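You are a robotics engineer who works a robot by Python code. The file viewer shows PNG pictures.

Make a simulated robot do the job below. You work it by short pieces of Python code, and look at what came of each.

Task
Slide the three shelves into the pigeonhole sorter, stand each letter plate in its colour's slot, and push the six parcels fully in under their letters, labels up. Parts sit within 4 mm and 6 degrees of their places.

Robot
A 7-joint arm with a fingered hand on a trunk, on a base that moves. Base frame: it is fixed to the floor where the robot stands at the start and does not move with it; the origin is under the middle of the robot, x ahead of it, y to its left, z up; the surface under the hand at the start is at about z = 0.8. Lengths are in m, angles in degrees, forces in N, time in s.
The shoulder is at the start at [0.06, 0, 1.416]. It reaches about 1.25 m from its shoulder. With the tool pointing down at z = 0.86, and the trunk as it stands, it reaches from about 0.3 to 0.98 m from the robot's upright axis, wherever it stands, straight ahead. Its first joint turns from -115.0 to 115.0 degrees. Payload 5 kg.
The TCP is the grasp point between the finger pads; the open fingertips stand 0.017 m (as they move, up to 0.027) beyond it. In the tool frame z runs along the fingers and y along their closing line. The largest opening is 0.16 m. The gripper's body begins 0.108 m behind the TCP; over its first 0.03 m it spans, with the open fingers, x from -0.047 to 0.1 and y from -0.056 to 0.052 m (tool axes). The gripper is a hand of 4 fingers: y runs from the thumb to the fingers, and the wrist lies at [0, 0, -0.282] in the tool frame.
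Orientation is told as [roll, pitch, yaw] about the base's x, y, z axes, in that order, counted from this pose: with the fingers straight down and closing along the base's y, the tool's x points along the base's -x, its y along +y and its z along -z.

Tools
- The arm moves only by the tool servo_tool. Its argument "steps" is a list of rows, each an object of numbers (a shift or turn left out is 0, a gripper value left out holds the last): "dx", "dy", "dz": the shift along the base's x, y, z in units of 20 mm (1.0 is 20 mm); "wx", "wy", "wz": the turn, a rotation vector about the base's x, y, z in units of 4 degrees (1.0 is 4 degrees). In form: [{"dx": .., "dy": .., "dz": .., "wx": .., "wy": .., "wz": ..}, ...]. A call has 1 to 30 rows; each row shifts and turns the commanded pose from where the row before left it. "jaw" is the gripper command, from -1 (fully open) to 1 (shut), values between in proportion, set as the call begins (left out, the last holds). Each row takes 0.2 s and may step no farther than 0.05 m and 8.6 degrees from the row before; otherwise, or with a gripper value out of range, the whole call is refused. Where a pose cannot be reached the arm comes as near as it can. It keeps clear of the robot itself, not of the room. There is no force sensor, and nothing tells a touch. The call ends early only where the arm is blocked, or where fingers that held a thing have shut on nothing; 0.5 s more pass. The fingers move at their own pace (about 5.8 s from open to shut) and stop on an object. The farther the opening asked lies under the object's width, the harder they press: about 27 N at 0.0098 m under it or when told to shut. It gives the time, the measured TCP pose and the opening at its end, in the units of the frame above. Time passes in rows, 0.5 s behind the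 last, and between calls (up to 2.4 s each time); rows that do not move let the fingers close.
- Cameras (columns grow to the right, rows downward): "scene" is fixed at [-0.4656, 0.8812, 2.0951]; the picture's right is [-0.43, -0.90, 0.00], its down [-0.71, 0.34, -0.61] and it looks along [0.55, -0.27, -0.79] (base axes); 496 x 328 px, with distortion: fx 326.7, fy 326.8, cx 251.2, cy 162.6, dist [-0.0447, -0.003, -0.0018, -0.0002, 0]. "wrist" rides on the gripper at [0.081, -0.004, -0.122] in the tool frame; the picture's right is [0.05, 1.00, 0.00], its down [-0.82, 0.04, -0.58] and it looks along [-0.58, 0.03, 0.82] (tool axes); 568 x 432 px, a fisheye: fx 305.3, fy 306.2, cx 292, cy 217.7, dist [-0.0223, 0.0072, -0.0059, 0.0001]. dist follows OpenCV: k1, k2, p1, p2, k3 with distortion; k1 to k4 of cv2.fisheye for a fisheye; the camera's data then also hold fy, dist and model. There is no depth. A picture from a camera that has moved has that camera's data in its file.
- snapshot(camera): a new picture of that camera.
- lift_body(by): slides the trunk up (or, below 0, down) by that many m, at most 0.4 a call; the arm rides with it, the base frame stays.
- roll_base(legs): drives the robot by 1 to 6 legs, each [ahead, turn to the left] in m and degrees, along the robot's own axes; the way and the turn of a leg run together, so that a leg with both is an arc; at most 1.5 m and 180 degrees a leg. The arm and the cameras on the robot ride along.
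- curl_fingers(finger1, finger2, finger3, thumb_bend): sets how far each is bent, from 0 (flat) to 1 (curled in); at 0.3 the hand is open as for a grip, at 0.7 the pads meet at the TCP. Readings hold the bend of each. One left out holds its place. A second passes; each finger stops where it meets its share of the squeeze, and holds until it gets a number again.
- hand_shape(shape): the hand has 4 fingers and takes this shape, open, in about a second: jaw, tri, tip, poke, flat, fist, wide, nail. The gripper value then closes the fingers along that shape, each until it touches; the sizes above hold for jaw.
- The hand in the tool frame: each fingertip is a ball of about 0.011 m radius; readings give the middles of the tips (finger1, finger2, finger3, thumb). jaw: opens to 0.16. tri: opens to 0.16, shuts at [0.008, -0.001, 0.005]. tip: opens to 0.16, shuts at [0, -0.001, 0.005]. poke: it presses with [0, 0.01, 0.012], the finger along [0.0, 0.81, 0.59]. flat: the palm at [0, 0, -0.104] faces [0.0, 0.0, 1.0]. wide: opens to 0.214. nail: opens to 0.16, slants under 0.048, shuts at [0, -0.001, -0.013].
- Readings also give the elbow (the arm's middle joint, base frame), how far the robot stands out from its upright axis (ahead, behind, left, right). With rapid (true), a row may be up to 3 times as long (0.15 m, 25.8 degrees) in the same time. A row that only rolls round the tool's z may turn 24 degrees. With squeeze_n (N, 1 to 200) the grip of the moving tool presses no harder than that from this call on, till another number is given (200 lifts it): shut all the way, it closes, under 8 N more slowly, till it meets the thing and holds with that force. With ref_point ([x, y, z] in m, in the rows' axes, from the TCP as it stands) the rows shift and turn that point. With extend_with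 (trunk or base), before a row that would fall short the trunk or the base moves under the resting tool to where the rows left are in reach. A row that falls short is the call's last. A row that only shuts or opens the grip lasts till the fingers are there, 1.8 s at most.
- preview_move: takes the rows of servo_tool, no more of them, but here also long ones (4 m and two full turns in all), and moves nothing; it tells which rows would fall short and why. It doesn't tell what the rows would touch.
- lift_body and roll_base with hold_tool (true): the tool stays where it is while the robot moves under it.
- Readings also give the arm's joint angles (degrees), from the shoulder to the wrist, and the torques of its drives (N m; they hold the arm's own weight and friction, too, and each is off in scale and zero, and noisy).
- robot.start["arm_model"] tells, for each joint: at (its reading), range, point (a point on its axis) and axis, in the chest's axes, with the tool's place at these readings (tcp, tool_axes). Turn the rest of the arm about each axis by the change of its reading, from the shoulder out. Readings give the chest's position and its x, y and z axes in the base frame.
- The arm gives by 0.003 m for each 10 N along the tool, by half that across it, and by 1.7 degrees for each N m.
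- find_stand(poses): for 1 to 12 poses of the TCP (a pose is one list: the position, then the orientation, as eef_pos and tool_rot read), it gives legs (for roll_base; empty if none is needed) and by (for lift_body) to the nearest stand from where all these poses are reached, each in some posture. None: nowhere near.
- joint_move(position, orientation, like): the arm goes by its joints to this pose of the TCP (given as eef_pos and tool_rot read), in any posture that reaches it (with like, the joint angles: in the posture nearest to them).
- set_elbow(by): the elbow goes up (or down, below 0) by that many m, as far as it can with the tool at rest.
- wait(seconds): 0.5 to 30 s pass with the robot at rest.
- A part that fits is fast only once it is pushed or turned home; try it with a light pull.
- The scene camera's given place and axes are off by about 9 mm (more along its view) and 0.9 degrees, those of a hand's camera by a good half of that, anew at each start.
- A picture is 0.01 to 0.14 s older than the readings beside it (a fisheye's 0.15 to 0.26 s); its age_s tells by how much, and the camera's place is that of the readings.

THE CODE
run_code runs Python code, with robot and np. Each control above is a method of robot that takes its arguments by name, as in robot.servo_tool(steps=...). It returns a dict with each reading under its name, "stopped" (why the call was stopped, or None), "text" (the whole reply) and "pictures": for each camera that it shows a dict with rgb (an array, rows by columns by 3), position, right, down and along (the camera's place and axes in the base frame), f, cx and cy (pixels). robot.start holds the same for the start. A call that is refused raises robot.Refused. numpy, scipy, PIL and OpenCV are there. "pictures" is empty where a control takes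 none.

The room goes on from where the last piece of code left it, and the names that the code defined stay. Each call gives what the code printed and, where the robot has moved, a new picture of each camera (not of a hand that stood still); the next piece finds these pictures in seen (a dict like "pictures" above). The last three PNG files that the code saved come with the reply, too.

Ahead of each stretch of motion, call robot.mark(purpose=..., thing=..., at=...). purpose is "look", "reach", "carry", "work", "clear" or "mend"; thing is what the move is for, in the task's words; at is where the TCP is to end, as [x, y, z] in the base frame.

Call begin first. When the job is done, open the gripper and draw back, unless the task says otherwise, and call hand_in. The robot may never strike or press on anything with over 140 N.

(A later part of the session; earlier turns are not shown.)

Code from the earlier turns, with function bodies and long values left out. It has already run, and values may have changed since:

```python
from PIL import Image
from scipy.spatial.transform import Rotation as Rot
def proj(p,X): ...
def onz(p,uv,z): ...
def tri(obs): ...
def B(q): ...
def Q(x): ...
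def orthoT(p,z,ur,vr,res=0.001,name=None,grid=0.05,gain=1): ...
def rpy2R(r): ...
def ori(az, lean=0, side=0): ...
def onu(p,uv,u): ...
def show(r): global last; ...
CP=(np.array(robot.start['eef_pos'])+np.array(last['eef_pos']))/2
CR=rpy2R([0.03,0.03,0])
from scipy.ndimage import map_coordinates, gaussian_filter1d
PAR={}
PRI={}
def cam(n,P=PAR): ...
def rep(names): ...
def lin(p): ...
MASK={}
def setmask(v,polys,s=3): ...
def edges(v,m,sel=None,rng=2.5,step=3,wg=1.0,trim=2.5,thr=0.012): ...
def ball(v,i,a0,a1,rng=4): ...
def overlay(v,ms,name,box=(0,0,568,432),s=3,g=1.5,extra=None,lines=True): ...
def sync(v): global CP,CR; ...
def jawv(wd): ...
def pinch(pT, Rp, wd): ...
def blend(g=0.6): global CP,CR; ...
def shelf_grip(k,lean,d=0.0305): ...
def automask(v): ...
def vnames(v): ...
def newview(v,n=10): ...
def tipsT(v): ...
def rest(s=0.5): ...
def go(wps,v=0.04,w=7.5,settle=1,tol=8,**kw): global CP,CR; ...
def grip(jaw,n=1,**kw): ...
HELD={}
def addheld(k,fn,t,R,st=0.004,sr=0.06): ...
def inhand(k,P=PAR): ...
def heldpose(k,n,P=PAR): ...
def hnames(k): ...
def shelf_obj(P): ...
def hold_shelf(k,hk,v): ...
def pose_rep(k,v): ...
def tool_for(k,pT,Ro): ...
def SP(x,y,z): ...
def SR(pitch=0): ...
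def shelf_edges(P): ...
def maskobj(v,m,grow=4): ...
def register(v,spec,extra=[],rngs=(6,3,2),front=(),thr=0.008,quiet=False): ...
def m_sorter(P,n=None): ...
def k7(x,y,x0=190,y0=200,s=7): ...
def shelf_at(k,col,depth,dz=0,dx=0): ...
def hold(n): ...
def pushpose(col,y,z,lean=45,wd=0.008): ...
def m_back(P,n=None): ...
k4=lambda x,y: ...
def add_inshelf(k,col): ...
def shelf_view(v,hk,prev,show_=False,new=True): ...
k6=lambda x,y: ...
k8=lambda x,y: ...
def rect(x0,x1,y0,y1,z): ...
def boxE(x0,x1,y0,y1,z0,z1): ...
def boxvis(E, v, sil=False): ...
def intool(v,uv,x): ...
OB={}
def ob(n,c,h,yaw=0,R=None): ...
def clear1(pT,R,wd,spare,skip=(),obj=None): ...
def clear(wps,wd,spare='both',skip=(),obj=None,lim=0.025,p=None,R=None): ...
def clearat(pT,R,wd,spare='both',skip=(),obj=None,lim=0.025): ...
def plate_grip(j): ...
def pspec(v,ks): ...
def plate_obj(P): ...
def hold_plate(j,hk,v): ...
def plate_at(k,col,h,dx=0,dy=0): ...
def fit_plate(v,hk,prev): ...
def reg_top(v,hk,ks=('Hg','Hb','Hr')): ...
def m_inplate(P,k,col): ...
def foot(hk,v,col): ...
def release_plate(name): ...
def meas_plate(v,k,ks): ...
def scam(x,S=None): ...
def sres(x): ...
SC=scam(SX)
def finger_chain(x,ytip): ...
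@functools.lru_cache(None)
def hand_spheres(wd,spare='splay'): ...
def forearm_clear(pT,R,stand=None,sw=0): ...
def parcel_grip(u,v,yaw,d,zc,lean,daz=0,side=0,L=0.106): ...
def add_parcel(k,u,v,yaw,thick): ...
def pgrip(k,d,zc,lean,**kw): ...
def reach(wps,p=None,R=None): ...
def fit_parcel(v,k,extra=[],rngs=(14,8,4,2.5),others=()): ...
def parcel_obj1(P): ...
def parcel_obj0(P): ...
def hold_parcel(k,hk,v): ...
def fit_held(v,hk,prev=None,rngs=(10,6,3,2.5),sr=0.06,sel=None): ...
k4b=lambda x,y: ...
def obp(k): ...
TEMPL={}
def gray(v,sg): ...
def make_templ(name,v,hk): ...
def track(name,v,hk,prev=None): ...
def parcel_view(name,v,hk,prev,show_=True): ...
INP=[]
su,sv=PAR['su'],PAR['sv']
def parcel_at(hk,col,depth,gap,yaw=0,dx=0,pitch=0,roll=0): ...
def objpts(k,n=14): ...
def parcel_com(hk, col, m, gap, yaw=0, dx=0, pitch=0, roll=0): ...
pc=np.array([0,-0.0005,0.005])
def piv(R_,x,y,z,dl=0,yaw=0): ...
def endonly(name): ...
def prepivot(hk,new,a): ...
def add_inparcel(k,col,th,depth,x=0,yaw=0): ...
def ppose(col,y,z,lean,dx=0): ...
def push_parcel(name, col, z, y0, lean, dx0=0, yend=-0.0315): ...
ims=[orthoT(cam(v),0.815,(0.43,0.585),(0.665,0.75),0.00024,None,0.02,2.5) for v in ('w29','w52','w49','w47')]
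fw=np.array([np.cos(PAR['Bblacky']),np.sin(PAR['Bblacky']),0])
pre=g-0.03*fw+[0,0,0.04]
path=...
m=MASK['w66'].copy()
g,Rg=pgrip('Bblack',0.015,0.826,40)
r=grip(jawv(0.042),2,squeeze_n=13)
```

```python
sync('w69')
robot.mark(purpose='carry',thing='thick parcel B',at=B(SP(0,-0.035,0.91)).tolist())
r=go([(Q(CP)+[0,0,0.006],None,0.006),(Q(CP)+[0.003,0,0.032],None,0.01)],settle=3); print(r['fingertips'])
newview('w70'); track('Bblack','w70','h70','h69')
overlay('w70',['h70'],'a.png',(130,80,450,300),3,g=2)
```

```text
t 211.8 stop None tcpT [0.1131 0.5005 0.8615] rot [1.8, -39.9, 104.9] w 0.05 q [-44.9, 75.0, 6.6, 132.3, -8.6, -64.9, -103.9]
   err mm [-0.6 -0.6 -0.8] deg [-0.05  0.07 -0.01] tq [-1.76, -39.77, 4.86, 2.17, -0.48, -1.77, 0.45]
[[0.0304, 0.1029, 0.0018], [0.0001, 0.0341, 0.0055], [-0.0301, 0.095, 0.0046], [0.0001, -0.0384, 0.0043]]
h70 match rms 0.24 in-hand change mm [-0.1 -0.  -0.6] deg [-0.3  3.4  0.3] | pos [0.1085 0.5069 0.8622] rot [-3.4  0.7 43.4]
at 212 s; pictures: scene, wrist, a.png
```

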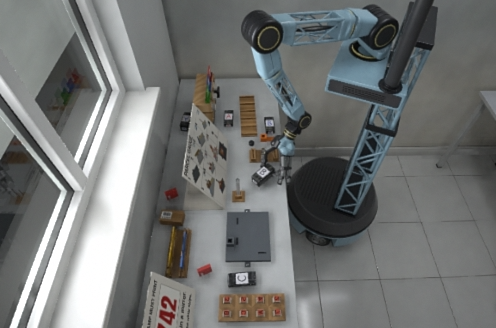

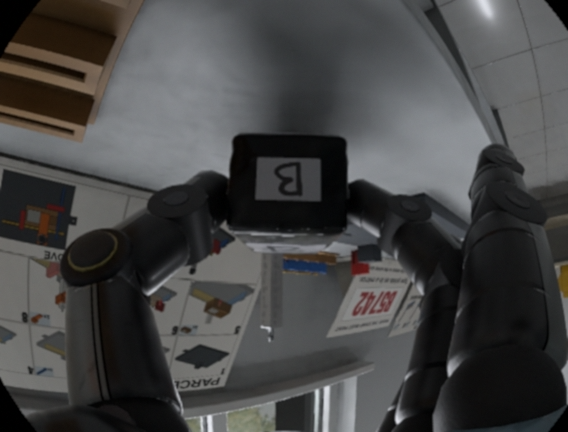

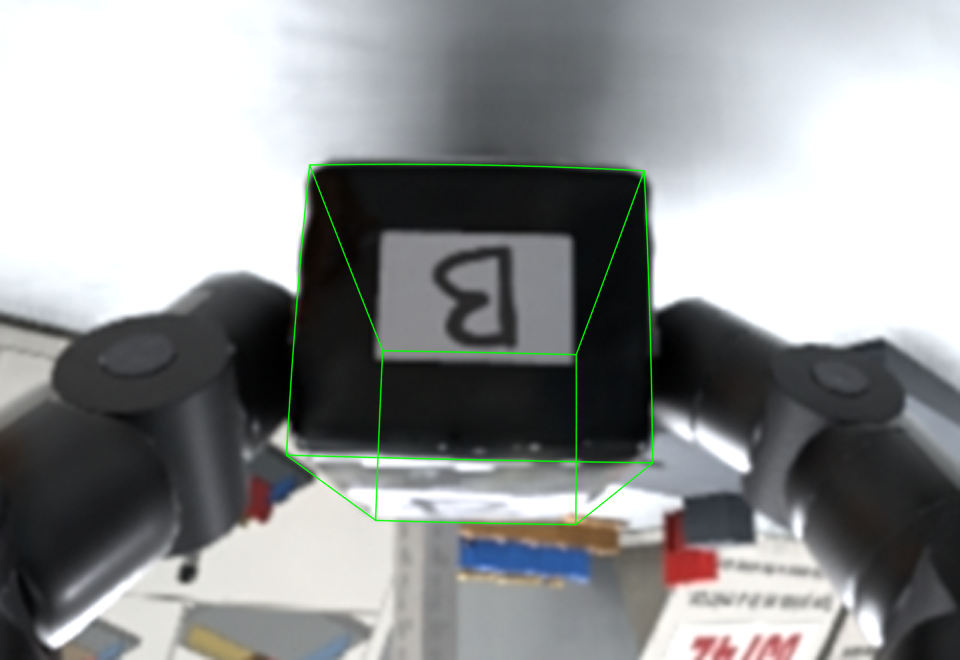

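```python
del OB['Bblack']
t_,R_=inhand('h70'); Rr=R_@Rot.from_euler('z',-1.3,degrees=True).as_matrix()@R_.T; addheld('h70',parcel_obj1,pc+Rr@(t_-pc),Rr@R_)
b=parcel_at('h70',0,-0.012,0.005); RB=b[1]
for dl in (0,8,16):
    for yy in (-0.031,):
        print(dl,yy,end=' '); clearat(*piv(RB,0,yy,0.906,dl),0.05,0.112,lim=0.015); print('   open',end=' '); clearat(*piv(RB,-0.001,yy,0.906,dl),0.057,0.125,lim=0.015)
sync('w70')
path=[(Q(CP)+[0.04,0.01,0.045],None),((0.33,0.59,0.92),ori(105,43)),(b[0]+[-0.02,-0.035,0.002],b[1]),(b[0]+[0,-0.012,0],None,0.018),(*b,0.006)]
assert clear(path,0.05,obj=objpts('h70'),lim=0.03)>0.004 and reach(path)>0.3
r=robot.curl_fingers(finger1=0.0,finger3=0.0)
r=go(path,v=0.03,settle=3); print(r['fingertips'])
parcel_view('Bblack','w71','h71','h70')
```

```text
0 -0.031 clear: tab-1 -2(f3@1.0), C1 5(thumb@1.0), wall0 5(f3@1.0), shelves 6(f3@1.0)
   open clear: C1 3(thumb@1.0), tab-1 6(f3@1.0), wall0 11(f3@1.0), shelves 11(f3@1.0)
8 -0.031 clear: tab-1 1(f3@1.0), C1 5(thumb@1.0), wall0 10(f3@1.0), shelves 10(f3@1.0)
   open clear: C1 3(thumb@1.0), tab-1 12(f3@1.0)
16 -0.031 clear: tab-1 4(f3@1.0), C1 5(thumb@1.0), wall0 14(f3@1.0), shelves 14(f3@1.0)
   open clear: C1 3(thumb@1.0)
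clear: tab0 6(obj@1.0), floor 13(obj@1.0), wall2 14(obj@1.0), wall1 14(obj@1.0), shelves 18(obj@1.0), plinth 22(obj@1.0), C1 30(obj@0.99)
reach 0.415..0.515 forearm {}
t 217.7 stop None tcpT [0.5419 0.6762 0.9134] rot [1.3, -43.0, 63.0] w 0.1283 q [-11.8, 66.7, -8.1, 125.7, -19.3, -56.8, -84.0]
   err mm [ 0.6 -0.4 -1. ] deg [-0.35  0.21 -0.06] tq [-2.32, -43.22, 0.17, -1.17, -0.03, -2.04, 0.49]
[[0.0292, 0.1018, 0.0017], [0.0001, 0.0341, 0.0055], [-0.0298, 0.1169, -0.008], [0.0001, -0.0384, 0.0043]]
h71 match rms 0.42 in-hand change mm [ 0.4 -0.3 -0.3] deg [-0.4  1.  -0.2] | pos [0.5424 0.6839 0.915 ] rot [-1.3  0.3  0.4]
rms 0.437 173
rms 0.439 173
rms 0.445 173
tool [0.5418 0.6766 0.9146] vs cmd [0.6 0.1 0.2] [-0.36  0.14 -0.06] vs read [ 0.3 -0.1 -0.1]
nose bottom [ 0.0001 -0.0131  0.883 ] rear bottom [ 0.0008 -0.1195  0.8854]
at 218 s; pictures: scene, wrist, a.png
```

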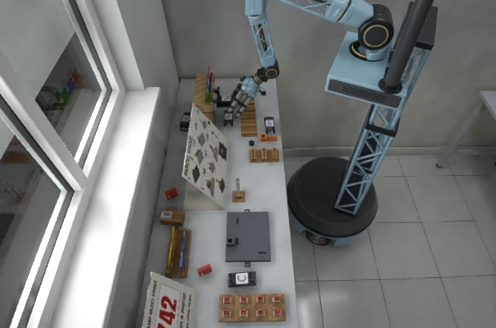

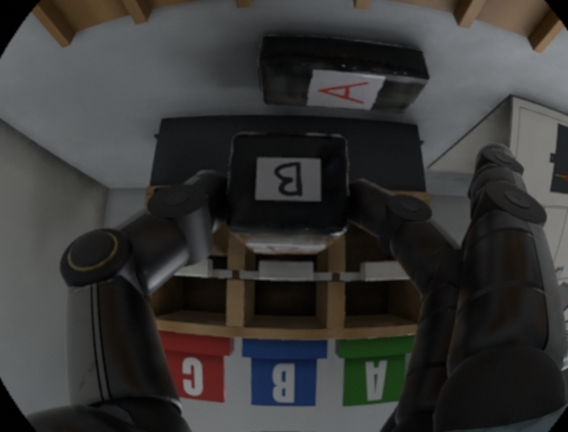

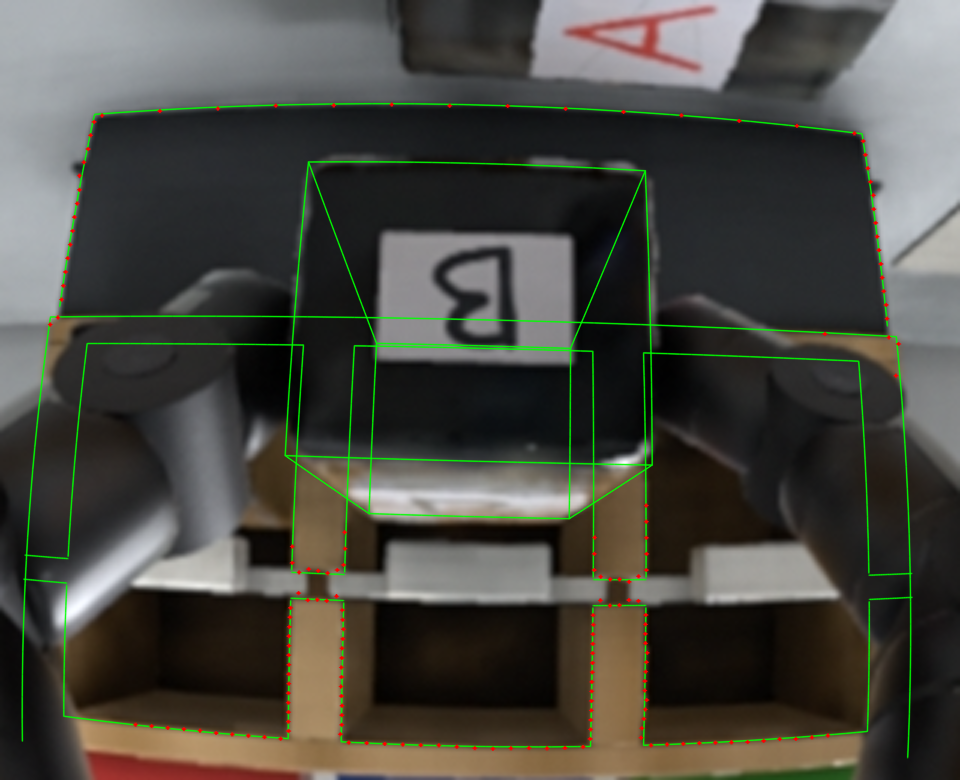

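```python
sync('w71'); RB=CR.copy(); pin0=Q(CP+CR@pc)-SP(0,0,0); print(pin0)
path=[(*piv(RB,0,-0.088,0.9105,2),0.007),(*piv(RB,0,-0.06,0.9105,4),0.009),(*piv(RB,0,-0.045,0.9105,13),0.005),(*piv(RB,-0.0005,-0.0295,0.9045,13),0.004)]
clear(path,0.05,(0.102,0.117),lim=0.012)
robot.mark(purpose='work',thing='thick parcel B',at=B(path[-1][0]).tolist())
r=go(path,w=3,settle=3); print(r['fingertips'])
parcel_view(endonly('Bblack'),'w72','h72','h71',False); print(tipsT('w72')-SP(0,0,0))
```

```text
[ 0.0005 -0.1016  0.9109]
clear: C1 5(thumb@1.0), tab-1 7(f3@1.0)
t 221.2 stop None tcpT [0.5403 0.7481 0.9064] rot [1.4, -56.2, 62.8] w 0.1284 q [-11.7, 73.1, -6.6, 117.7, -16.3, -68.1, -85.3]
   err mm [-0.5  0.1 -0.9] deg [ 0.21 -0.11  0.08] tq [-2.48, -44.46, 0.16, -2.08, -0.19, -2.29, 0.44]
[[0.0301, 0.1028, 0.0023], [0.0001, 0.0341, 0.0055], [-0.0298, 0.1169, -0.008], [0.0001, -0.0384, 0.0043]]
h72 match rms 0.30 in-hand change mm [0.6 0.  5.2] deg [ 0.5 17.1 -0.3] | pos [0.5412 0.7603 0.9046] rot [-5.2 -0.4  0.3]
rms 0.809 203
rms 0.624 200
rms 0.436 194
tool [0.5406 0.748  0.9073] vs cmd [-0.2  0.  -0. ] [ 0.19 -0.2   0.04] vs read [ 0.1 -0.1  0.3]
nose bottom [-0.0006  0.0609  0.8672] rear bottom [-0.0001 -0.0451  0.8769]
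[[-0.1044 -0.0477  0.8822]
 [-0.0353 -0.0289  0.9046]
 [-0.1177 -0.0228  0.9379]
 [ 0.0372 -0.0304  0.9043]]
at 221 s; pictures: scene, wrist
```

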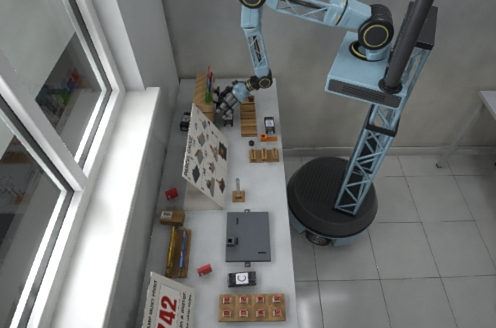

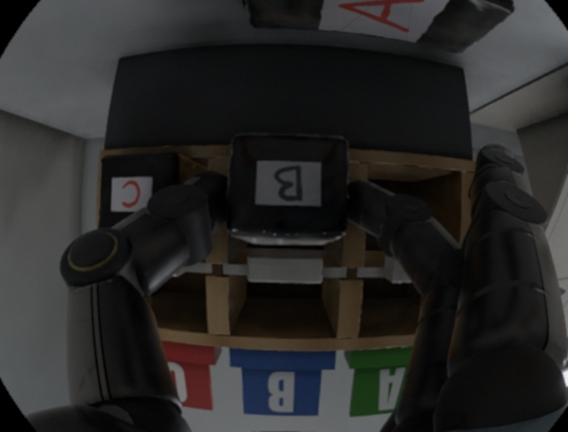

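```python
sync('w72')
r=grip(jawv(0.058),2)
newview('w73'); add_inparcel('B1',0,1,0.061,0,0)
def reg_front(v,ks,rngs=(4,2)):
    m=MASK[v].copy()
    for k in ks: MASK[v]=MASK[v]|maskobj(v,k,4)
    register(v,{'sorter':None},rngs=rngs); MASK[v]=m
reg_front('w73',['B1','C1'])
overlay('w73',['B1','C1'],'a.png',(80,100,450,300),3,g=2.5)
```

```text
t 222.9 stop None tcpT [0.5403 0.7478 0.9068] rot [1.4, -56.3, 62.8] w 0.0581 q [-11.7, 73.1, -6.6, 117.7, -16.3, -68.2, -85.3]
   tips [[0.0305, 0.1164, -0.0088], [-0.0002, 0.0391, 0.0057], [-0.0305, 0.1204, -0.0091], [0.0001, -0.0416, 0.0031]]
rms 0.605 206
rms 0.456 199
tool [0.5406 0.7478 0.9077] vs cmd [ 0.  -0.2  0.4] [ 0.09 -0.01  0.  ] vs read [ 0.2 -0.1  0.3]
at 223 s; pictures: scene, wrist, a.png
```

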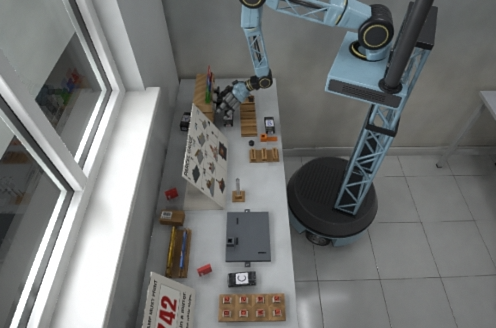

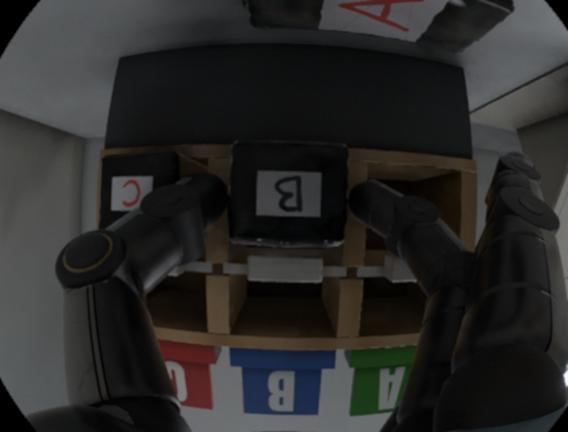

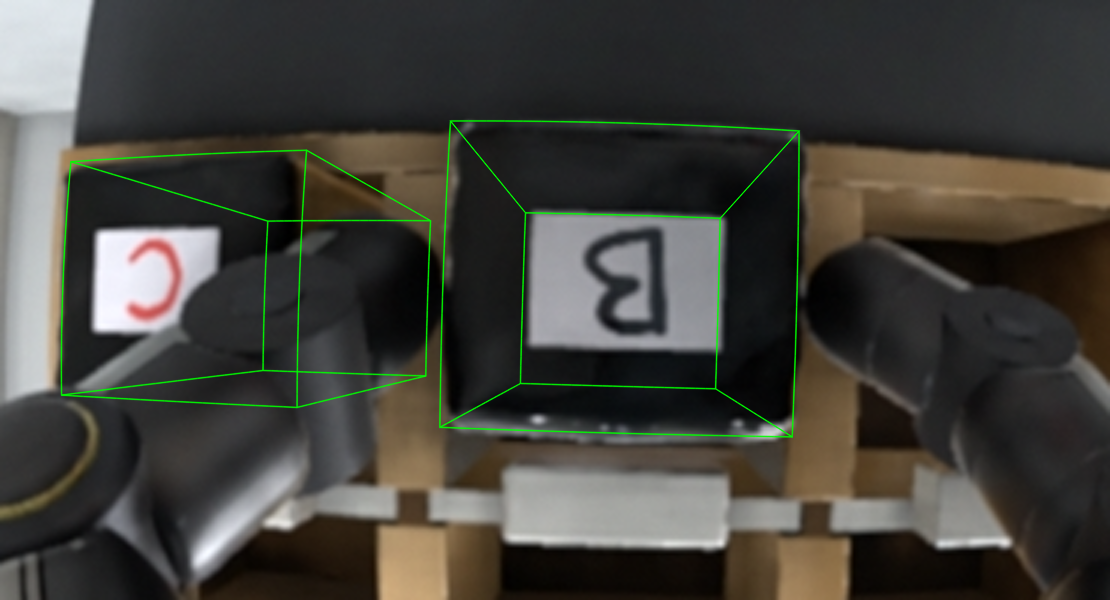

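```python
def push_parcel(name,col,z,y0,lean,dx0=0,yend=-0.035):
    robot.mark(purpose='reach',thing=name+"'s end",at=B(ppose(col,y0-0.02,z,lean)[0]).tolist())
    pin=Q(CP+CR@pc)-SP(0,0,0)
    a=Q(CP)+[col*PAR['pit']+dx0-pin[0],y0-0.012-pin[1],0]
    go([(a,None)],v=0.011,settle=0)
    r=go([ppose(col,y0-0.02,z,lean,dx0*0.6)],v=0.002,w=3,settle=4,jaw=jawv(0.014))
    if r['grip_width']>0.02: r=rest(0.5)
    e=ppose(col,yend,z,lean)
    robot.mark(purpose='work',thing=name,at=B(e[0]).tolist())
    r=go([ppose(col,-0.043,z,lean),(*e,0.004)],v=0.007,settle=3,tol=14); print(r['fingertips'])
    print('pinch at',Q(np.array(r['eef_pos'])+rpy2R(r['tool_rot'])@pc)-SP(col*PAR['pit'],0,0))
sync('w73')
push_parcel('thick parcel B',0,0.902,-0.047,55,dx0=-0.0007)
newview('w74')
```

```text
t 224.0 stop None tcpT [0.5401 0.7183 0.9069] rot [1.3, -56.2, 63.0] w 0.0581 q [-10.9, 73.3, -6.7, 121.0, -16.6, -71.6, -86.5]
   err mm [-0.5 -0.1 -0.8] deg [-0.08  0.04  0.14] tq [-3.07, -42.26, 1.08, -0.79, 0.0, -1.92, 0.47]
t 226.3 stop None tcpT [0.5411 0.7103 0.9046] rot [0.4, -54.8, 63.9] w 0.012 q [-11.2, 73.0, -7.1, 121.8, -16.5, -70.7, -86.8]
   err mm [ 0.  -0.2 -0.3] deg [-0.2   0.23 -0.15] tq [-2.3, -42.76, 0.4, -0.7, -0.12, -1.77, 0.56]
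t 228.2 stop None tcpT [0.5423 0.7347 0.904 ] rot [0.4, -54.5, 63.8] w 0.0146 q [-11.9, 72.6, -6.9, 118.9, -16.2, -67.3, -85.8]
   err mm [ 0.8 -7.8 -0.9] deg [-0.5   0.23 -0.25] tq [-4.53, -49.99, 2.72, -10.02, -0.08, -4.52, 0.26]
[[0.03, 0.1249, -0.015], [-0.0002, 0.0182, 0.0057], [-0.0304, 0.1256, -0.0149], [0.0, -0.0192, 0.0032]]
pinch at [ 0.001  -0.0429  0.9011]
at 228 s; pictures: scene, wrist
```

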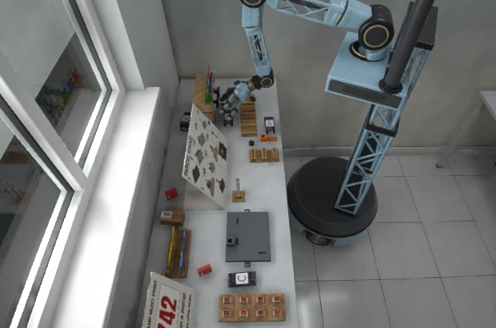

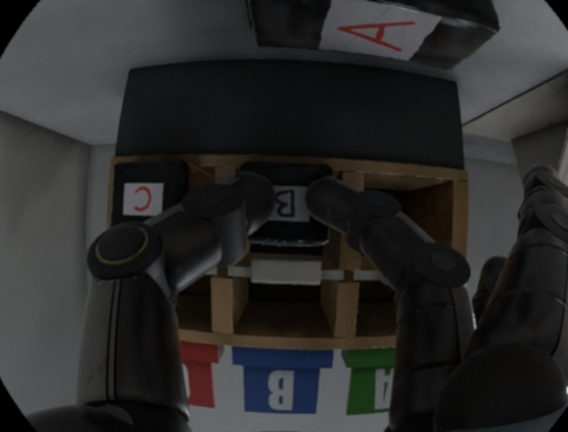

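```python
PAR['B1d']=0.0815; INP.append('B1'); ob('B1',(su,sv+0.029,0.902),(0.025,0.0555,0.022))
ob('typecase',(-0.494,0.59,0.814),(0.049,0.124,0.014)); ob('types',(-0.496,0.59,0.825),(0.037,0.108,0.025))
g,Rg=pgrip('Cblack',0.016,0.817,8)
pre=g+[0.002,-0.01,0.065]
p0=[(Q(CP)+[0,-0.03,0],None,0.015),((0.44,0.63,0.935),ori(90,25))]
p1=[((0.15,0.55,0.97),ori(92,0)),((-0.10,0.53,0.97),ori(93,0)),((-0.33,0.565,0.925),ori(94,2)),(pre,Rg,0.018)]
assert clear(p0+p1,0.06,'both',skip=['B1'],lim=0.03)>0.01 and reach(p0+p1+[(g,Rg)])>0.3
clearat(g,Rg,0.059,0.041)
robot.mark(purpose='reach',thing='thin parcel C',at=B(g).tolist())
r=go(p0,v=0.02,w=5,settle=0,jaw=jawv(0.059))
if r['grip_width']<0.057: r=rest(0.5)
r=robot.curl_fingers(finger1=0.55,finger3=0.55); print(r['fingertips'],r['bend'])
r=go(p1,v=0.045,settle=3); print(r['fingertips'],r['bend'])
newview('w75'); fit_parcel('w75','Cblack',rngs=(10,6,4,2.5))
ex=np.concatenate([B(np.array(boxE(c[0]-h[0],c[0]+h[0],c[1]-h[1],c[1]+h[1],c[2]-h[2],c[2]+h[2]))) for c,h,_ in (OB['typecase'],OB['gauge'])])
overlay('w75',['Cblack'],'a.png',(60,0,540,330),3,g=1.8,extra=ex)
```

```text
clear: tab-1 1(f3@0.01), C1 7(thumb@0.01), shelves 19(f3@0.01), wall0 19(f3@0.01), types 23(f1@1.0), wall2 29(thumb@0.01), wall1 29(f2@0.01)
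Traceback (most recent call last):
  File "code105", line 8, in <module>
    assert clear(p0+p1,0.06,'both',skip=['B1'],lim=0.03)>0.01 and reach(p0+p1+[(g,Rg)])>0.3
           ^^^^^^^^^^^^^^^^^^^^^^^^^^^^^^^^^^^^^^^^^^^^^^^^^^^^^^^^^^^^^^^^^^^^^^^^^^^^^^^^
AssertionError
at 228 s; pictures: none, as the robot has not moved
```

```python
assert clear(p0[1:]+p1,0.06,'both',lim=0.03,p=B(p0[0][0]))>0.01 and reach(p0+p1+[(g,Rg)])>0.3
clearat(g,Rg,0.059,0.041)
robot.mark(purpose='reach',thing='thin parcel C',at=B(g).tolist())
r=go(p0,v=0.02,w=5,settle=0,jaw=jawv(0.059))
if r['grip_width']<0.057: r=rest(0.5)
r=robot.curl_fingers(finger1=0.55,finger3=0.55); print(r['fingertips'],r['bend'])
r=go(p1,v=0.045,settle=3); print(r['fingertips'],r['bend'])
newview('w75'); fit_parcel('w75','Cblack',rngs=(10,6,4,2.5))
ex=np.concatenate([B(np.array(boxE(c[0]-h[0],c[0]+h[0],c[1]-h[1],c[1]+h[1],c[2]-h[2],c[2]+h[2]))) for c,h,_ in (OB['typecase'],OB['gauge'])])
overlay('w75',['Cblack'],'a.png',(60,0,540,330),3,g=1.8,extra=ex)
```

```text
clear: types 23(f1@1.0), tab-1 27(f3@0.01)
reach 0.473..0.906 forearm {}
clear: typecase -3(f1@1.0), table 2(f1@1.0), types 3(f3@1.0), Cblack 4(thumb@1.0), gauge 17(thumb@1.0)
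t 230.5 stop None tcpT [0.4415 0.6311 0.9346] rot [-0.1, -25.2, 64.5] w 0.0576 q [-22.7, 57.3, -4.8, 130.4, -9.2, -33.3, -83.7]
   err mm [ 1.5  1.1 -0.4] deg [ 0.2  -0.09  0.1 ] tq [-2.12, -39.92, 2.03, -1.67, -0.4, -1.15, 0.78]
[[0.0299, 0.1016, 0.0015], [-0.0004, 0.0405, 0.0074], [-0.0301, 0.1004, 0.0008], [0.0002, -0.0414, 0.0035]] [0.21, 0.55, 0.22, 0.56]
t 237.3 stop None tcpT [-0.383   0.5753  0.8863] rot [1.6, -7.9, 68.2] w 0.0733 q [-88.6, 86.3, -15.2, 42.1, 12.5, 47.0, -37.4]
   err mm [ 0.6 -3.8 -0.7] deg [-0.1   0.04 -0.15] tq [-2.35, -57.7, -2.25, -14.53, -0.23, -0.39, 0.33]
[[0.03, 0.0405, 0.0072], [-0.0004, 0.0405, 0.0074], [-0.0302, 0.0406, 0.0065], [0.0002, -0.0414, 0.0035]] [0.55, 0.55, 0.55, 0.56]
rms 2.111 59
rms 1.295 59
rms 0.739 57
rms 0.616 60
Cblack -0.3882 0.626 94.0
at 237 s; pictures: scene, wrist, a.png
```

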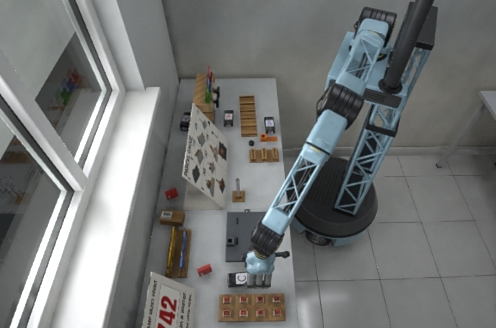

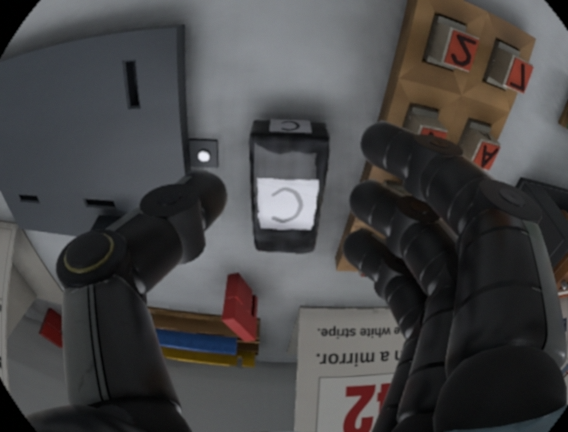

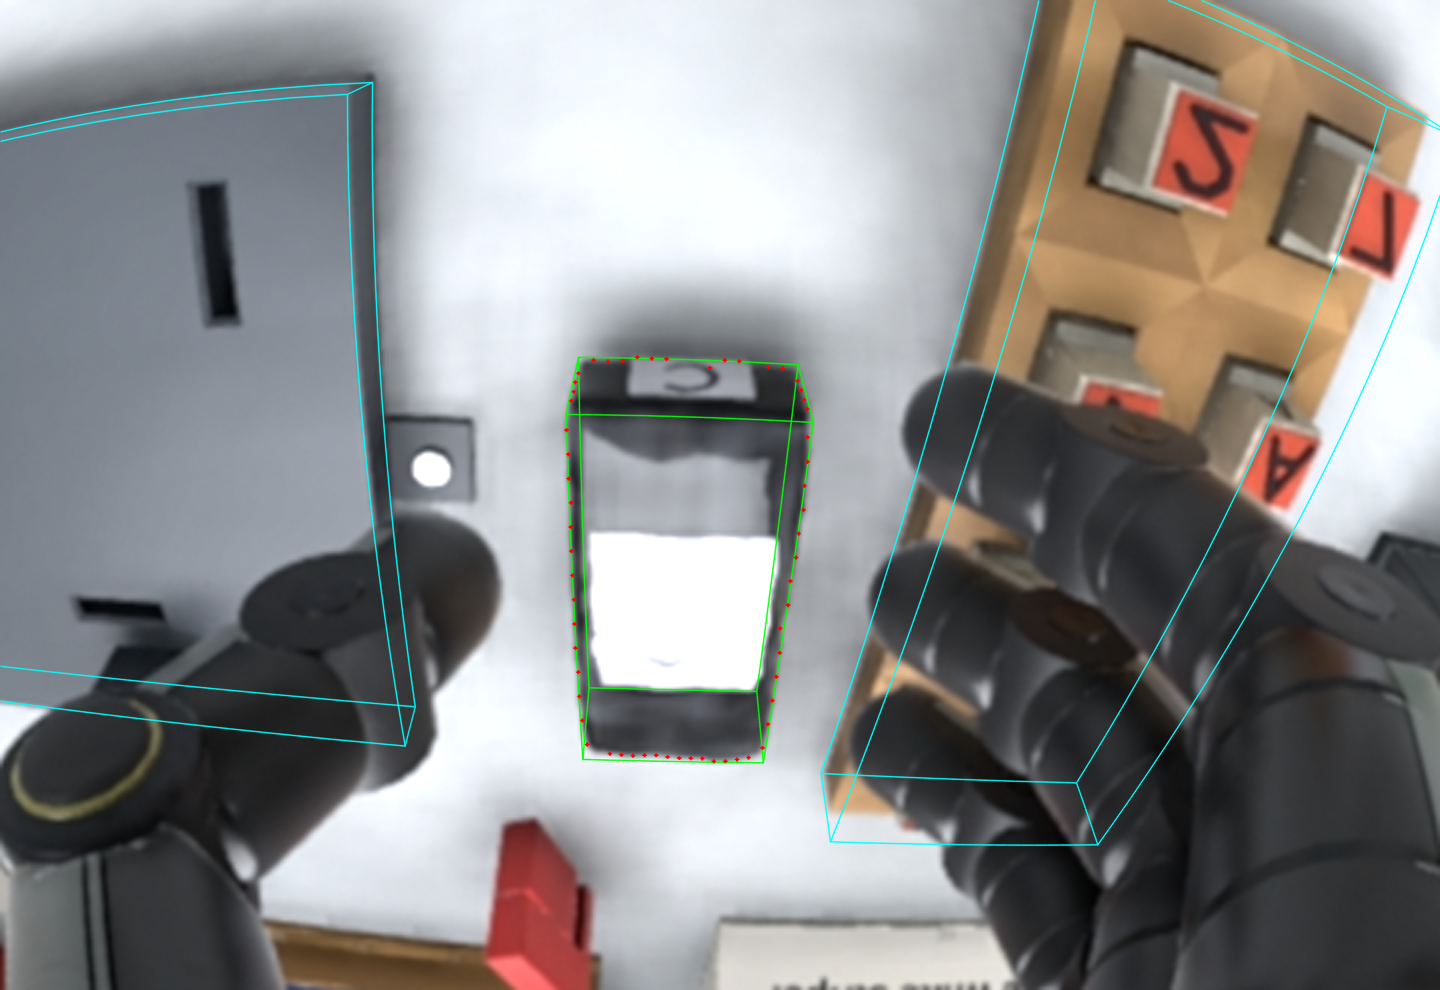

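```python
c=cam('w75'); k3b=lambda x,y:k7(x,y,60,0,3)
uv=proj(SC,B((-0.473,0.498,0.846))); X,e=tri([(c,k3b(1200,149)),(SC,uv)]); print(Q(X),e); zt2=X[2]
print(Q(onz(c,[k3b(1170,83),k3b(1142,197),k3b(1080,377)],zt2)), onu(c,[k3b(1020,240)],-0.445))
ur=Q(onz(c,[k3b(1080,377)],zt2))[0,0]
ob('typecase',(-0.494,0.59,0.807),(0.049,0.124,0.007)); ob('types',(ur-0.037,0.59,(0.8+zt2)/2),(0.037,0.108,(zt2-0.8)/2)); obp('Cblack'); ob('ear',(-0.324,0.604,0.802),(0.012,0.011,0.002))
for sd in (0,3):
    g,Rg=pgrip('Cblack',0.017,0.8175,5,side=sd); clearat(g,Rg,0.058,0.041)
```

```text
[-0.4702  0.4963  0.8349] [array([-0.6,  1.3]), array([0.2, 0. ])]
[[-0.4603  0.4849  0.8349]
 [-0.4611  0.5085  0.8349]
 [-0.4604  0.5483  0.8349]] [[-0.445   0.5264  0.8214]]
clear: ear 3(thumb@1.0), Cblack 4(thumb@1.0), table 4(f1@1.0), typecase 6(f3@1.0), types 7(f3@1.0), gauge 18(thumb@1.0)
clear: ear 1(thumb@1.0), table 2(thumb@1.0), Cblack 4(thumb@1.0), typecase 7(f3@1.0), types 9(f3@1.0), gauge 17(thumb@1.0)
at 237 s; pictures: none, as the robot has not moved
```

```python
ob('typecase',(-0.494,0.59,0.8105),(0.049,0.124,0.0105))
sync('w75'); g,Rg=pgrip('Cblack',0.017,0.8185,5,side=1); g=g+[0.0012,0,0]; clearat(g,Rg,0.058,0.041)
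r=go([(g+[0,0,0.03],Rg)],v=0.012,settle=3)
newview('w76'); fit_parcel('w76','Cblack',rngs=(5,3,2.5)); sync('w76'); g,Rg=pgrip('Cblack',0.017,0.8185,5,side=1); g=g+[0.001,0,0]
r=go([(g,Rg)],v=0.008,settle=3)
newview('w77'); fit_parcel('w77','Cblack',rngs=(5,3,2.5)); print(tipsT('w77'))
hold_parcel('Cblack','h77','w77'); make_templ('Cblack','w77','h77'); print('in hand',inhand('h77')[0],r['fingertips'])
```

```text
clear: ear 2(thumb@1.0), Cblack 3(f2@1.0), typecase 4(f3@1.0), table 5(thumb@1.0), types 9(f3@1.0), gauge 17(thumb@1.0)
t 238.7 stop None tcpT [-0.3847  0.5907  0.8512] rot [2.7, -5.3, 68.1] w 0.0733 q [-85.2, 92.6, -13.2, 31.9, 13.1, 51.1, -38.8]
   err mm [-0.2  1.3 -2.3] deg [ 0.29  0.17 -0.11] tq [-3.99, -58.19, -0.65, -14.07, 0.04, -0.36, 0.63]
rms 1.132 64
rms 0.819 54
rms 0.745 51
Cblack -0.388 0.6271 93.5

t 240.6 stop None tcpT [-0.3831  0.591   0.8241] rot [2.7, -4.7, 68.2] w 0.0733 q [-83.4, 97.9, -9.9, 23.6, 8.9, 53.8, -37.1]
   err mm [1.8 0.5 0.6] deg [-0.31  0.13  0.4 ] tq [-1.77, -57.61, 1.51, -14.57, -0.04, -0.61, 0.3]
rms 1.422 63
rms 0.852 51
rms 0.75 49
Cblack -0.3872 0.6267 93.6

[[-0.4228  0.5592  0.8168]
 [-0.4248  0.5894  0.8191]
 [-0.4268  0.619   0.8225]
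 [-0.343   0.5943  0.8192]]
in hand [-0.003   0.0007  0.0049] [[0.03, 0.0405, 0.0072], [-0.0004, 0.0405, 0.0074], [-0.0302, 0.0406, 0.0065], [0.0002, -0.0414, 0.0035]]
at 241 s; pictures: scene, wrist
```

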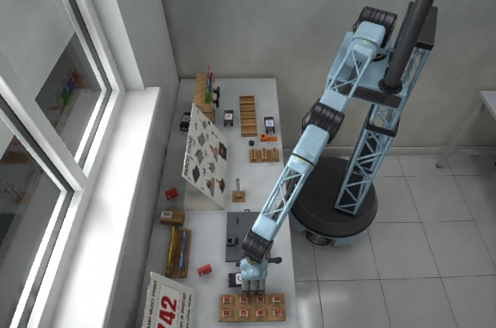

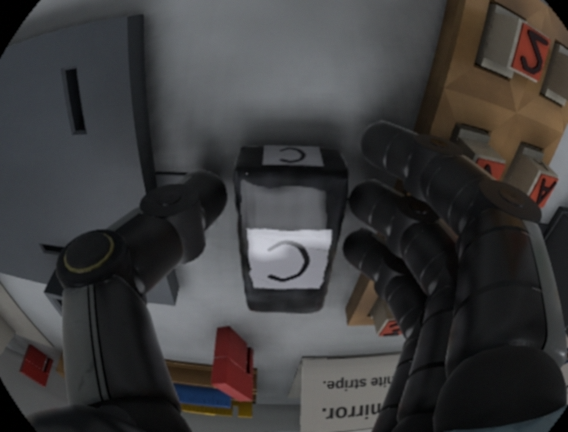

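```python
sync('w77')
r=robot.curl_fingers(finger2=0.63,thumb_bend=0.575); show(r); print(r['fingertips'],r['bend'])
newview('w78'); track('Cblack','w78','h78')
```

```text
t 241.8 stop None tcpT [-0.383   0.5909  0.8239] rot [2.7, -4.7, 68.2] w 0.0702 q [-83.4, 97.9, -9.8, 23.7, 8.9, 53.8, -37.1]
[[0.03, 0.0405, 0.0072], [0.0008, 0.0346, 0.0064], [-0.0302, 0.0406, 0.0065], [-0.0005, -0.0389, 0.0029]] [0.55, 0.58, 0.55, 0.56]
h78 match rms 0.07 in-hand change mm [-0.2 -2.6 -0.6] deg [ 0.1  0.1 -1.1] | pos [-0.3826  0.5947  0.8202] rot [-0.1 -0.2  4.7]
at 242 s; pictures: scene, wrist
```

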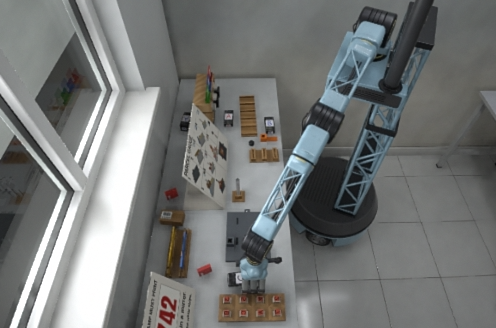

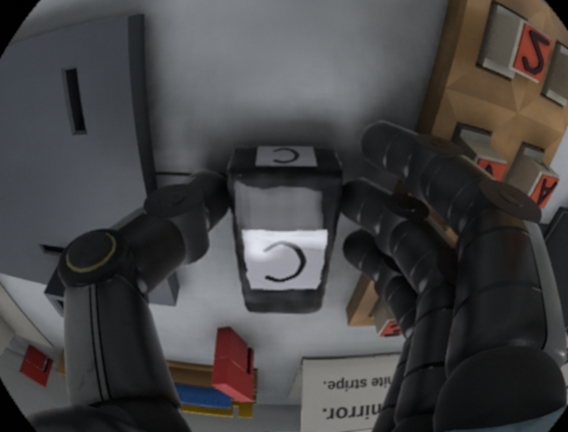

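```python
robot.mark(purpose='carry',thing='thin parcel C',at=B(SP(PAR['pit'],-0.044,0.972)).tolist())
r=go([(Q(CP)+[0,0,0.006],None,0.006),(Q(CP)+[0.002,0,0.03],None,0.01)],settle=3); print(r['fingertips'])
newview('w79'); track('Cblack','w79','h79','h78')
```

```text
t 243.3 stop None tcpT [-0.3819  0.5917  0.8546] rot [2.7, -4.7, 68.2] w 0.0695 q [-83.9, 92.3, -9.4, 31.8, 8.8, 51.4, -37.9]
   err mm [ 0.2  0.4 -0. ] deg [-0.04  0.03  0.02] tq [-2.77, -58.26, 1.03, -16.79, -0.18, -0.43, 0.48]
[[0.03, 0.0405, 0.0072], [-0.0001, 0.0345, 0.0068], [-0.0302, 0.0406, 0.0065], [0.0005, -0.0384, 0.0027]]
h79 match rms 0.46 in-hand change mm [-3.1  1.5  0.9] deg [ 1.4 21.9  1.1] | pos [-0.3824  0.5987  0.8492] rot [-22.   -1.3   4.8]
at 243 s; pictures: scene, wrist
```

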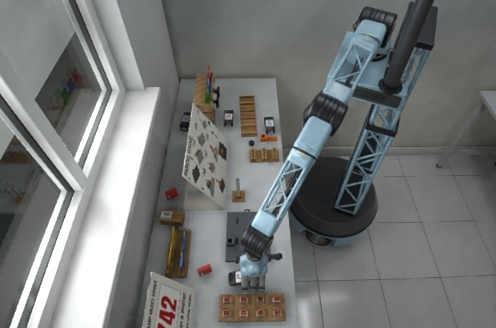

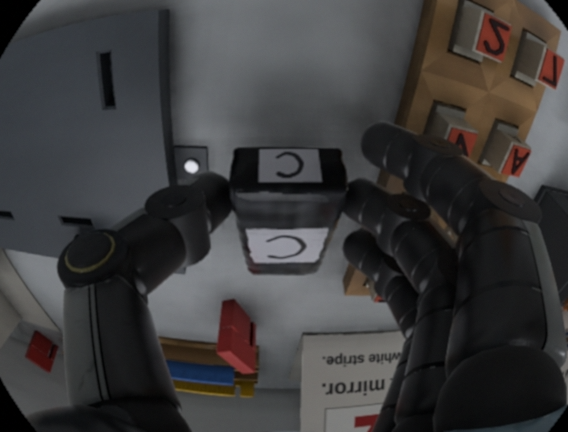

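```python
sync('w79')
r=go([(Q(CP)+[0,0.005,0.012],None,0.006)],settle=0)
r=grip(jawv(0.042),3,squeeze_n=13); print(r['bend'])
newview('w80'); track('Cblack','w80','h80','h79')
overlay('w80',['h80'],'a.png',(130,80,450,300),3,g=2)
```

```text
t 244.4 stop None tcpT [-0.3821  0.5964  0.8653] rot [2.7, -4.7, 68.2] w 0.0695 q [-83.7, 91.3, -9.3, 32.4, 8.7, 51.7, -38.2]
   err mm [-0.  -0.7 -1.7] deg [-0.02  0.05  0.06] tq [-2.49, -58.74, -0.21, -16.28, -0.29, -0.56, 0.42]
t 245.6 stop None tcpT [-0.3808  0.5967  0.8666] rot [2.7, -4.7, 68.2] w 0.0487 q [-83.7, 91.2, -9.3, 32.6, 8.7, 51.7, -38.2]
   tips [[0.0306, 0.0974, 0.0047], [-0.0003, 0.0327, 0.0057], [-0.0293, 0.0983, 0.0033], [-0.0005, -0.0389, 0.0038]]
[0.25, 0.59, 0.24, 0.57]
h80 match rms 0.53 in-hand change mm [-1.6 -1.7  1.2] deg [-2.1  9.8 -0.1] | pos [-0.3804  0.6053  0.8589] rot [-31.7   1.    5.6]
at 246 s; pictures: scene, wrist, a.png
```

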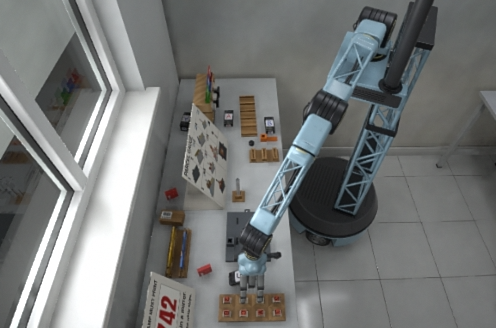

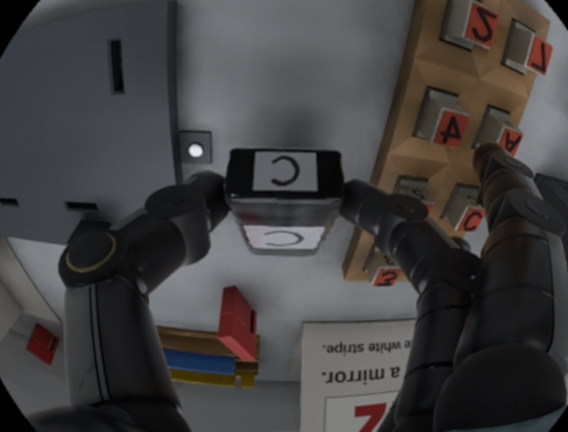

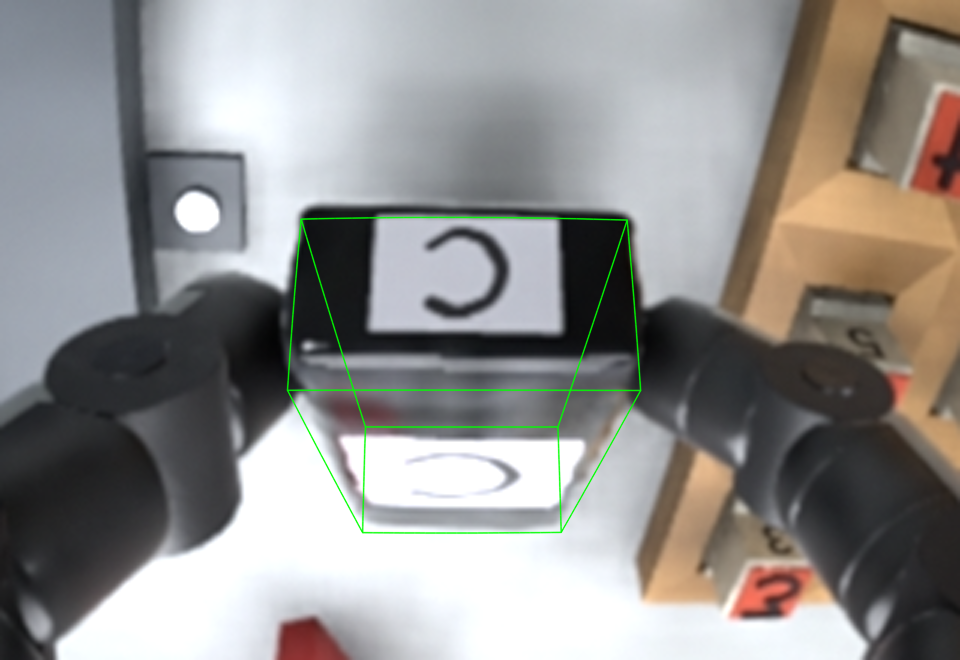

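```python
PAR['aH0']=PRI['aH0']=0.0265
def make_templ(name,v,hk):
    E=HELD[hk][0](PAR).reshape(-1,3); lo,hi=E.min(0),E.max(0); ym=(lo[1]+hi[1])/2
    xs=np.linspace(-0.021,0.021,40)
    end=np.array([(x,lo[1]-0.0027,z) for x in xs for z in np.linspace(lo[2]+0.005,hi[2]-0.003,34)])
    top=np.array([(x,y,hi[2]+0.001) for x in xs*0.9 for y in np.linspace(ym-0.030,ym+0.033,40)])
    P_=np.r_[end,top]; t,R=heldpose(hk,v); uv=proj(cam(v),P_@R.T+t)
    TEMPL[name]=(P_,len(end),{sg:map_coordinates(gray(v,sg),[uv[:,1],uv[:,0]],order=1) for sg in (3,1)},hk)
make_templ('Cblack','w77','h77'); prepivot('h78','h80p',30.5); track('Cblack','w80','h80','h80p')
sync('w80'); del OB['Cblack']
r=go([(Q(CP)+[0,0,0.006],None,0.006),(Q(CP)+[0.01,-0.01,0.035],None,0.012)],settle=3); print(r['fingertips'])
make_templ('Cblack2','w80','h80')
newview('w81'); track('Cblack2','w81','h81','h80')
overlay('w81',['h81'],'a.png',(130,80,450,300),3,g=2)
```

```text
h80 match rms 0.52 in-hand change mm [ 0.1 -0.1 -2.8] deg [-0.5  0.5  0.9] | pos [-0.3799  0.6004  0.8638] rot [-31.1   1.    5.2]
t 247.1 stop None tcpT [-0.3743  0.5876  0.9017] rot [2.7, -4.7, 68.2] w 0.0487 q [-84.5, 84.3, -8.8, 43.1, 8.5, 48.1, -38.8]
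   err mm [-2.8  0.5 -0.2] deg [0.   0.06 0.07] tq [-2.94, -59.91, -1.82, -15.91, -0.18, -0.51, 0.45]
[[0.0305, 0.0961, 0.0032], [-0.0003, 0.0327, 0.0057], [-0.0301, 0.0968, 0.0039], [-0.0005, -0.0389, 0.0038]]
h81 match rms 0.16 in-hand change mm [-0.1  0.   0.3] deg [-0.5  0.8  0.2] | pos [-0.3725  0.5907  0.8985] rot [-31.8   1.5   5.2]
at 247 s; pictures: scene, wrist, a.png
```

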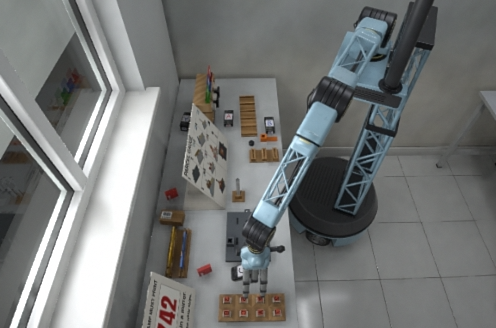

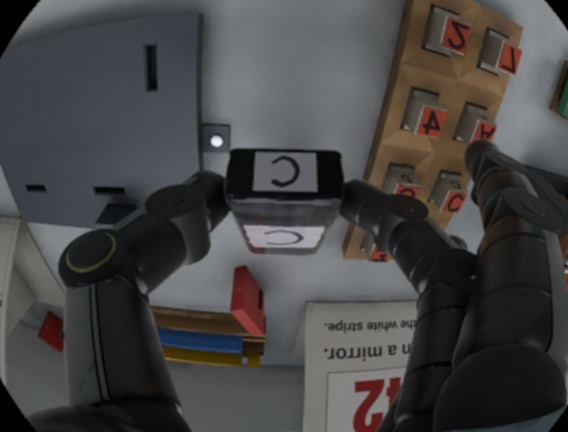

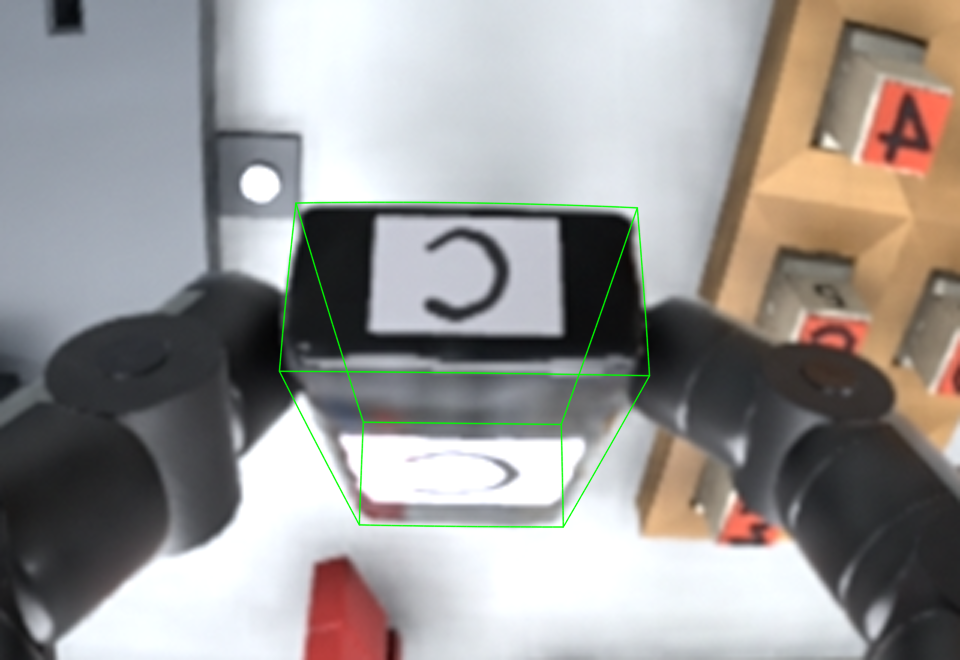

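```python
sync('w81')
b=parcel_at('h81',1,-0.026,0.0065)
path=[((-0.28,0.55,0.95),ori(93,2)),((-0.08,0.52,0.97),ori(92,0)),((0.15,0.53,0.975),ori(92,2)),((0.38,0.585,0.98),ori(90,22)),(b[0]+[-0.03,-0.03,0.002],b[1]),(b[0]+[0,-0.012,0],None,0.018),(*b,0.006)]
assert clear(path,0.05,obj=objpts('h81'),lim=0.04)>0.005 and reach(path)>0.3
r=go(path[:4],v=0.04,settle=0); 
assert r['joint angles'][5]<0 and abs(r['joint angles'][4])<100
r=go(path[4:],v=0.035,settle=3); print(r['fingertips'])
parcel_view('Cblack2','w82','h82','h81')
```

```text
clear: tab1 12(obj@1.0), roofb 26(obj@1.0), shelves 27(obj@1.0), wall3 27(obj@1.0), wall2 27(obj@1.0), C1 31(obj@1.0), post 34(obj@0.38), gauge 36(obj@0.03), holders 36(obj@1.0), tab0 37(obj@1.0), table 38(obj@0.01)
reach 0.424..0.861 forearm {}
t 251.8 stop None tcpT [0.3789 0.5856 0.9783] rot [0.1, -21.9, 64.0] w 0.0472 q [-37.2, 51.2, -11.1, 137.5, -10.9, -30.5, -70.8]
   err mm [-1.1  0.6 -1.7] deg [-0.1   0.09 -0.32] tq [-3.3, -37.21, -1.12, -1.49, 0.03, -0.75, 0.74]
t 254.6 stop None tcpT [0.6201 0.6647 0.9758] rot [1.9, -36.7, 62.6] w 0.0472 q [-10.2, 57.6, -16.6, 126.0, -36.5, -46.1, -71.1]
   err mm [ 0.4 -0.9 -0.2] deg [ 0.08 -0.02 -0.27] tq [-2.51, -42.16, -2.59, -3.41, 0.35, -1.41, 0.4]
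[[0.0294, 0.0933, 0.0044], [0.0007, 0.0344, 0.0065], [-0.0301, 0.095, 0.004], [0.0001, -0.0384, 0.0048]]
h82 match rms 0.17 in-hand change mm [-0.1  0.9  0.6] deg [1.2 0.3 0.1] | pos [0.6202 0.6705 0.9744] rot [-0.1 -0.9 -1.1]
rms 0.503 97
rms 0.239 107
rms 0.242 107
tool [0.6194 0.6655 0.9753] vs cmd [-0.3 -0.1 -0.7] [ 0.09 -0.07 -0.27] vs read [ 0.3  0.  -0.7]
nose bottom [ 0.0806 -0.0257  0.9535] rear bottom [ 0.0786 -0.1322  0.9538]
at 255 s; pictures: scene, wrist, a.png
```

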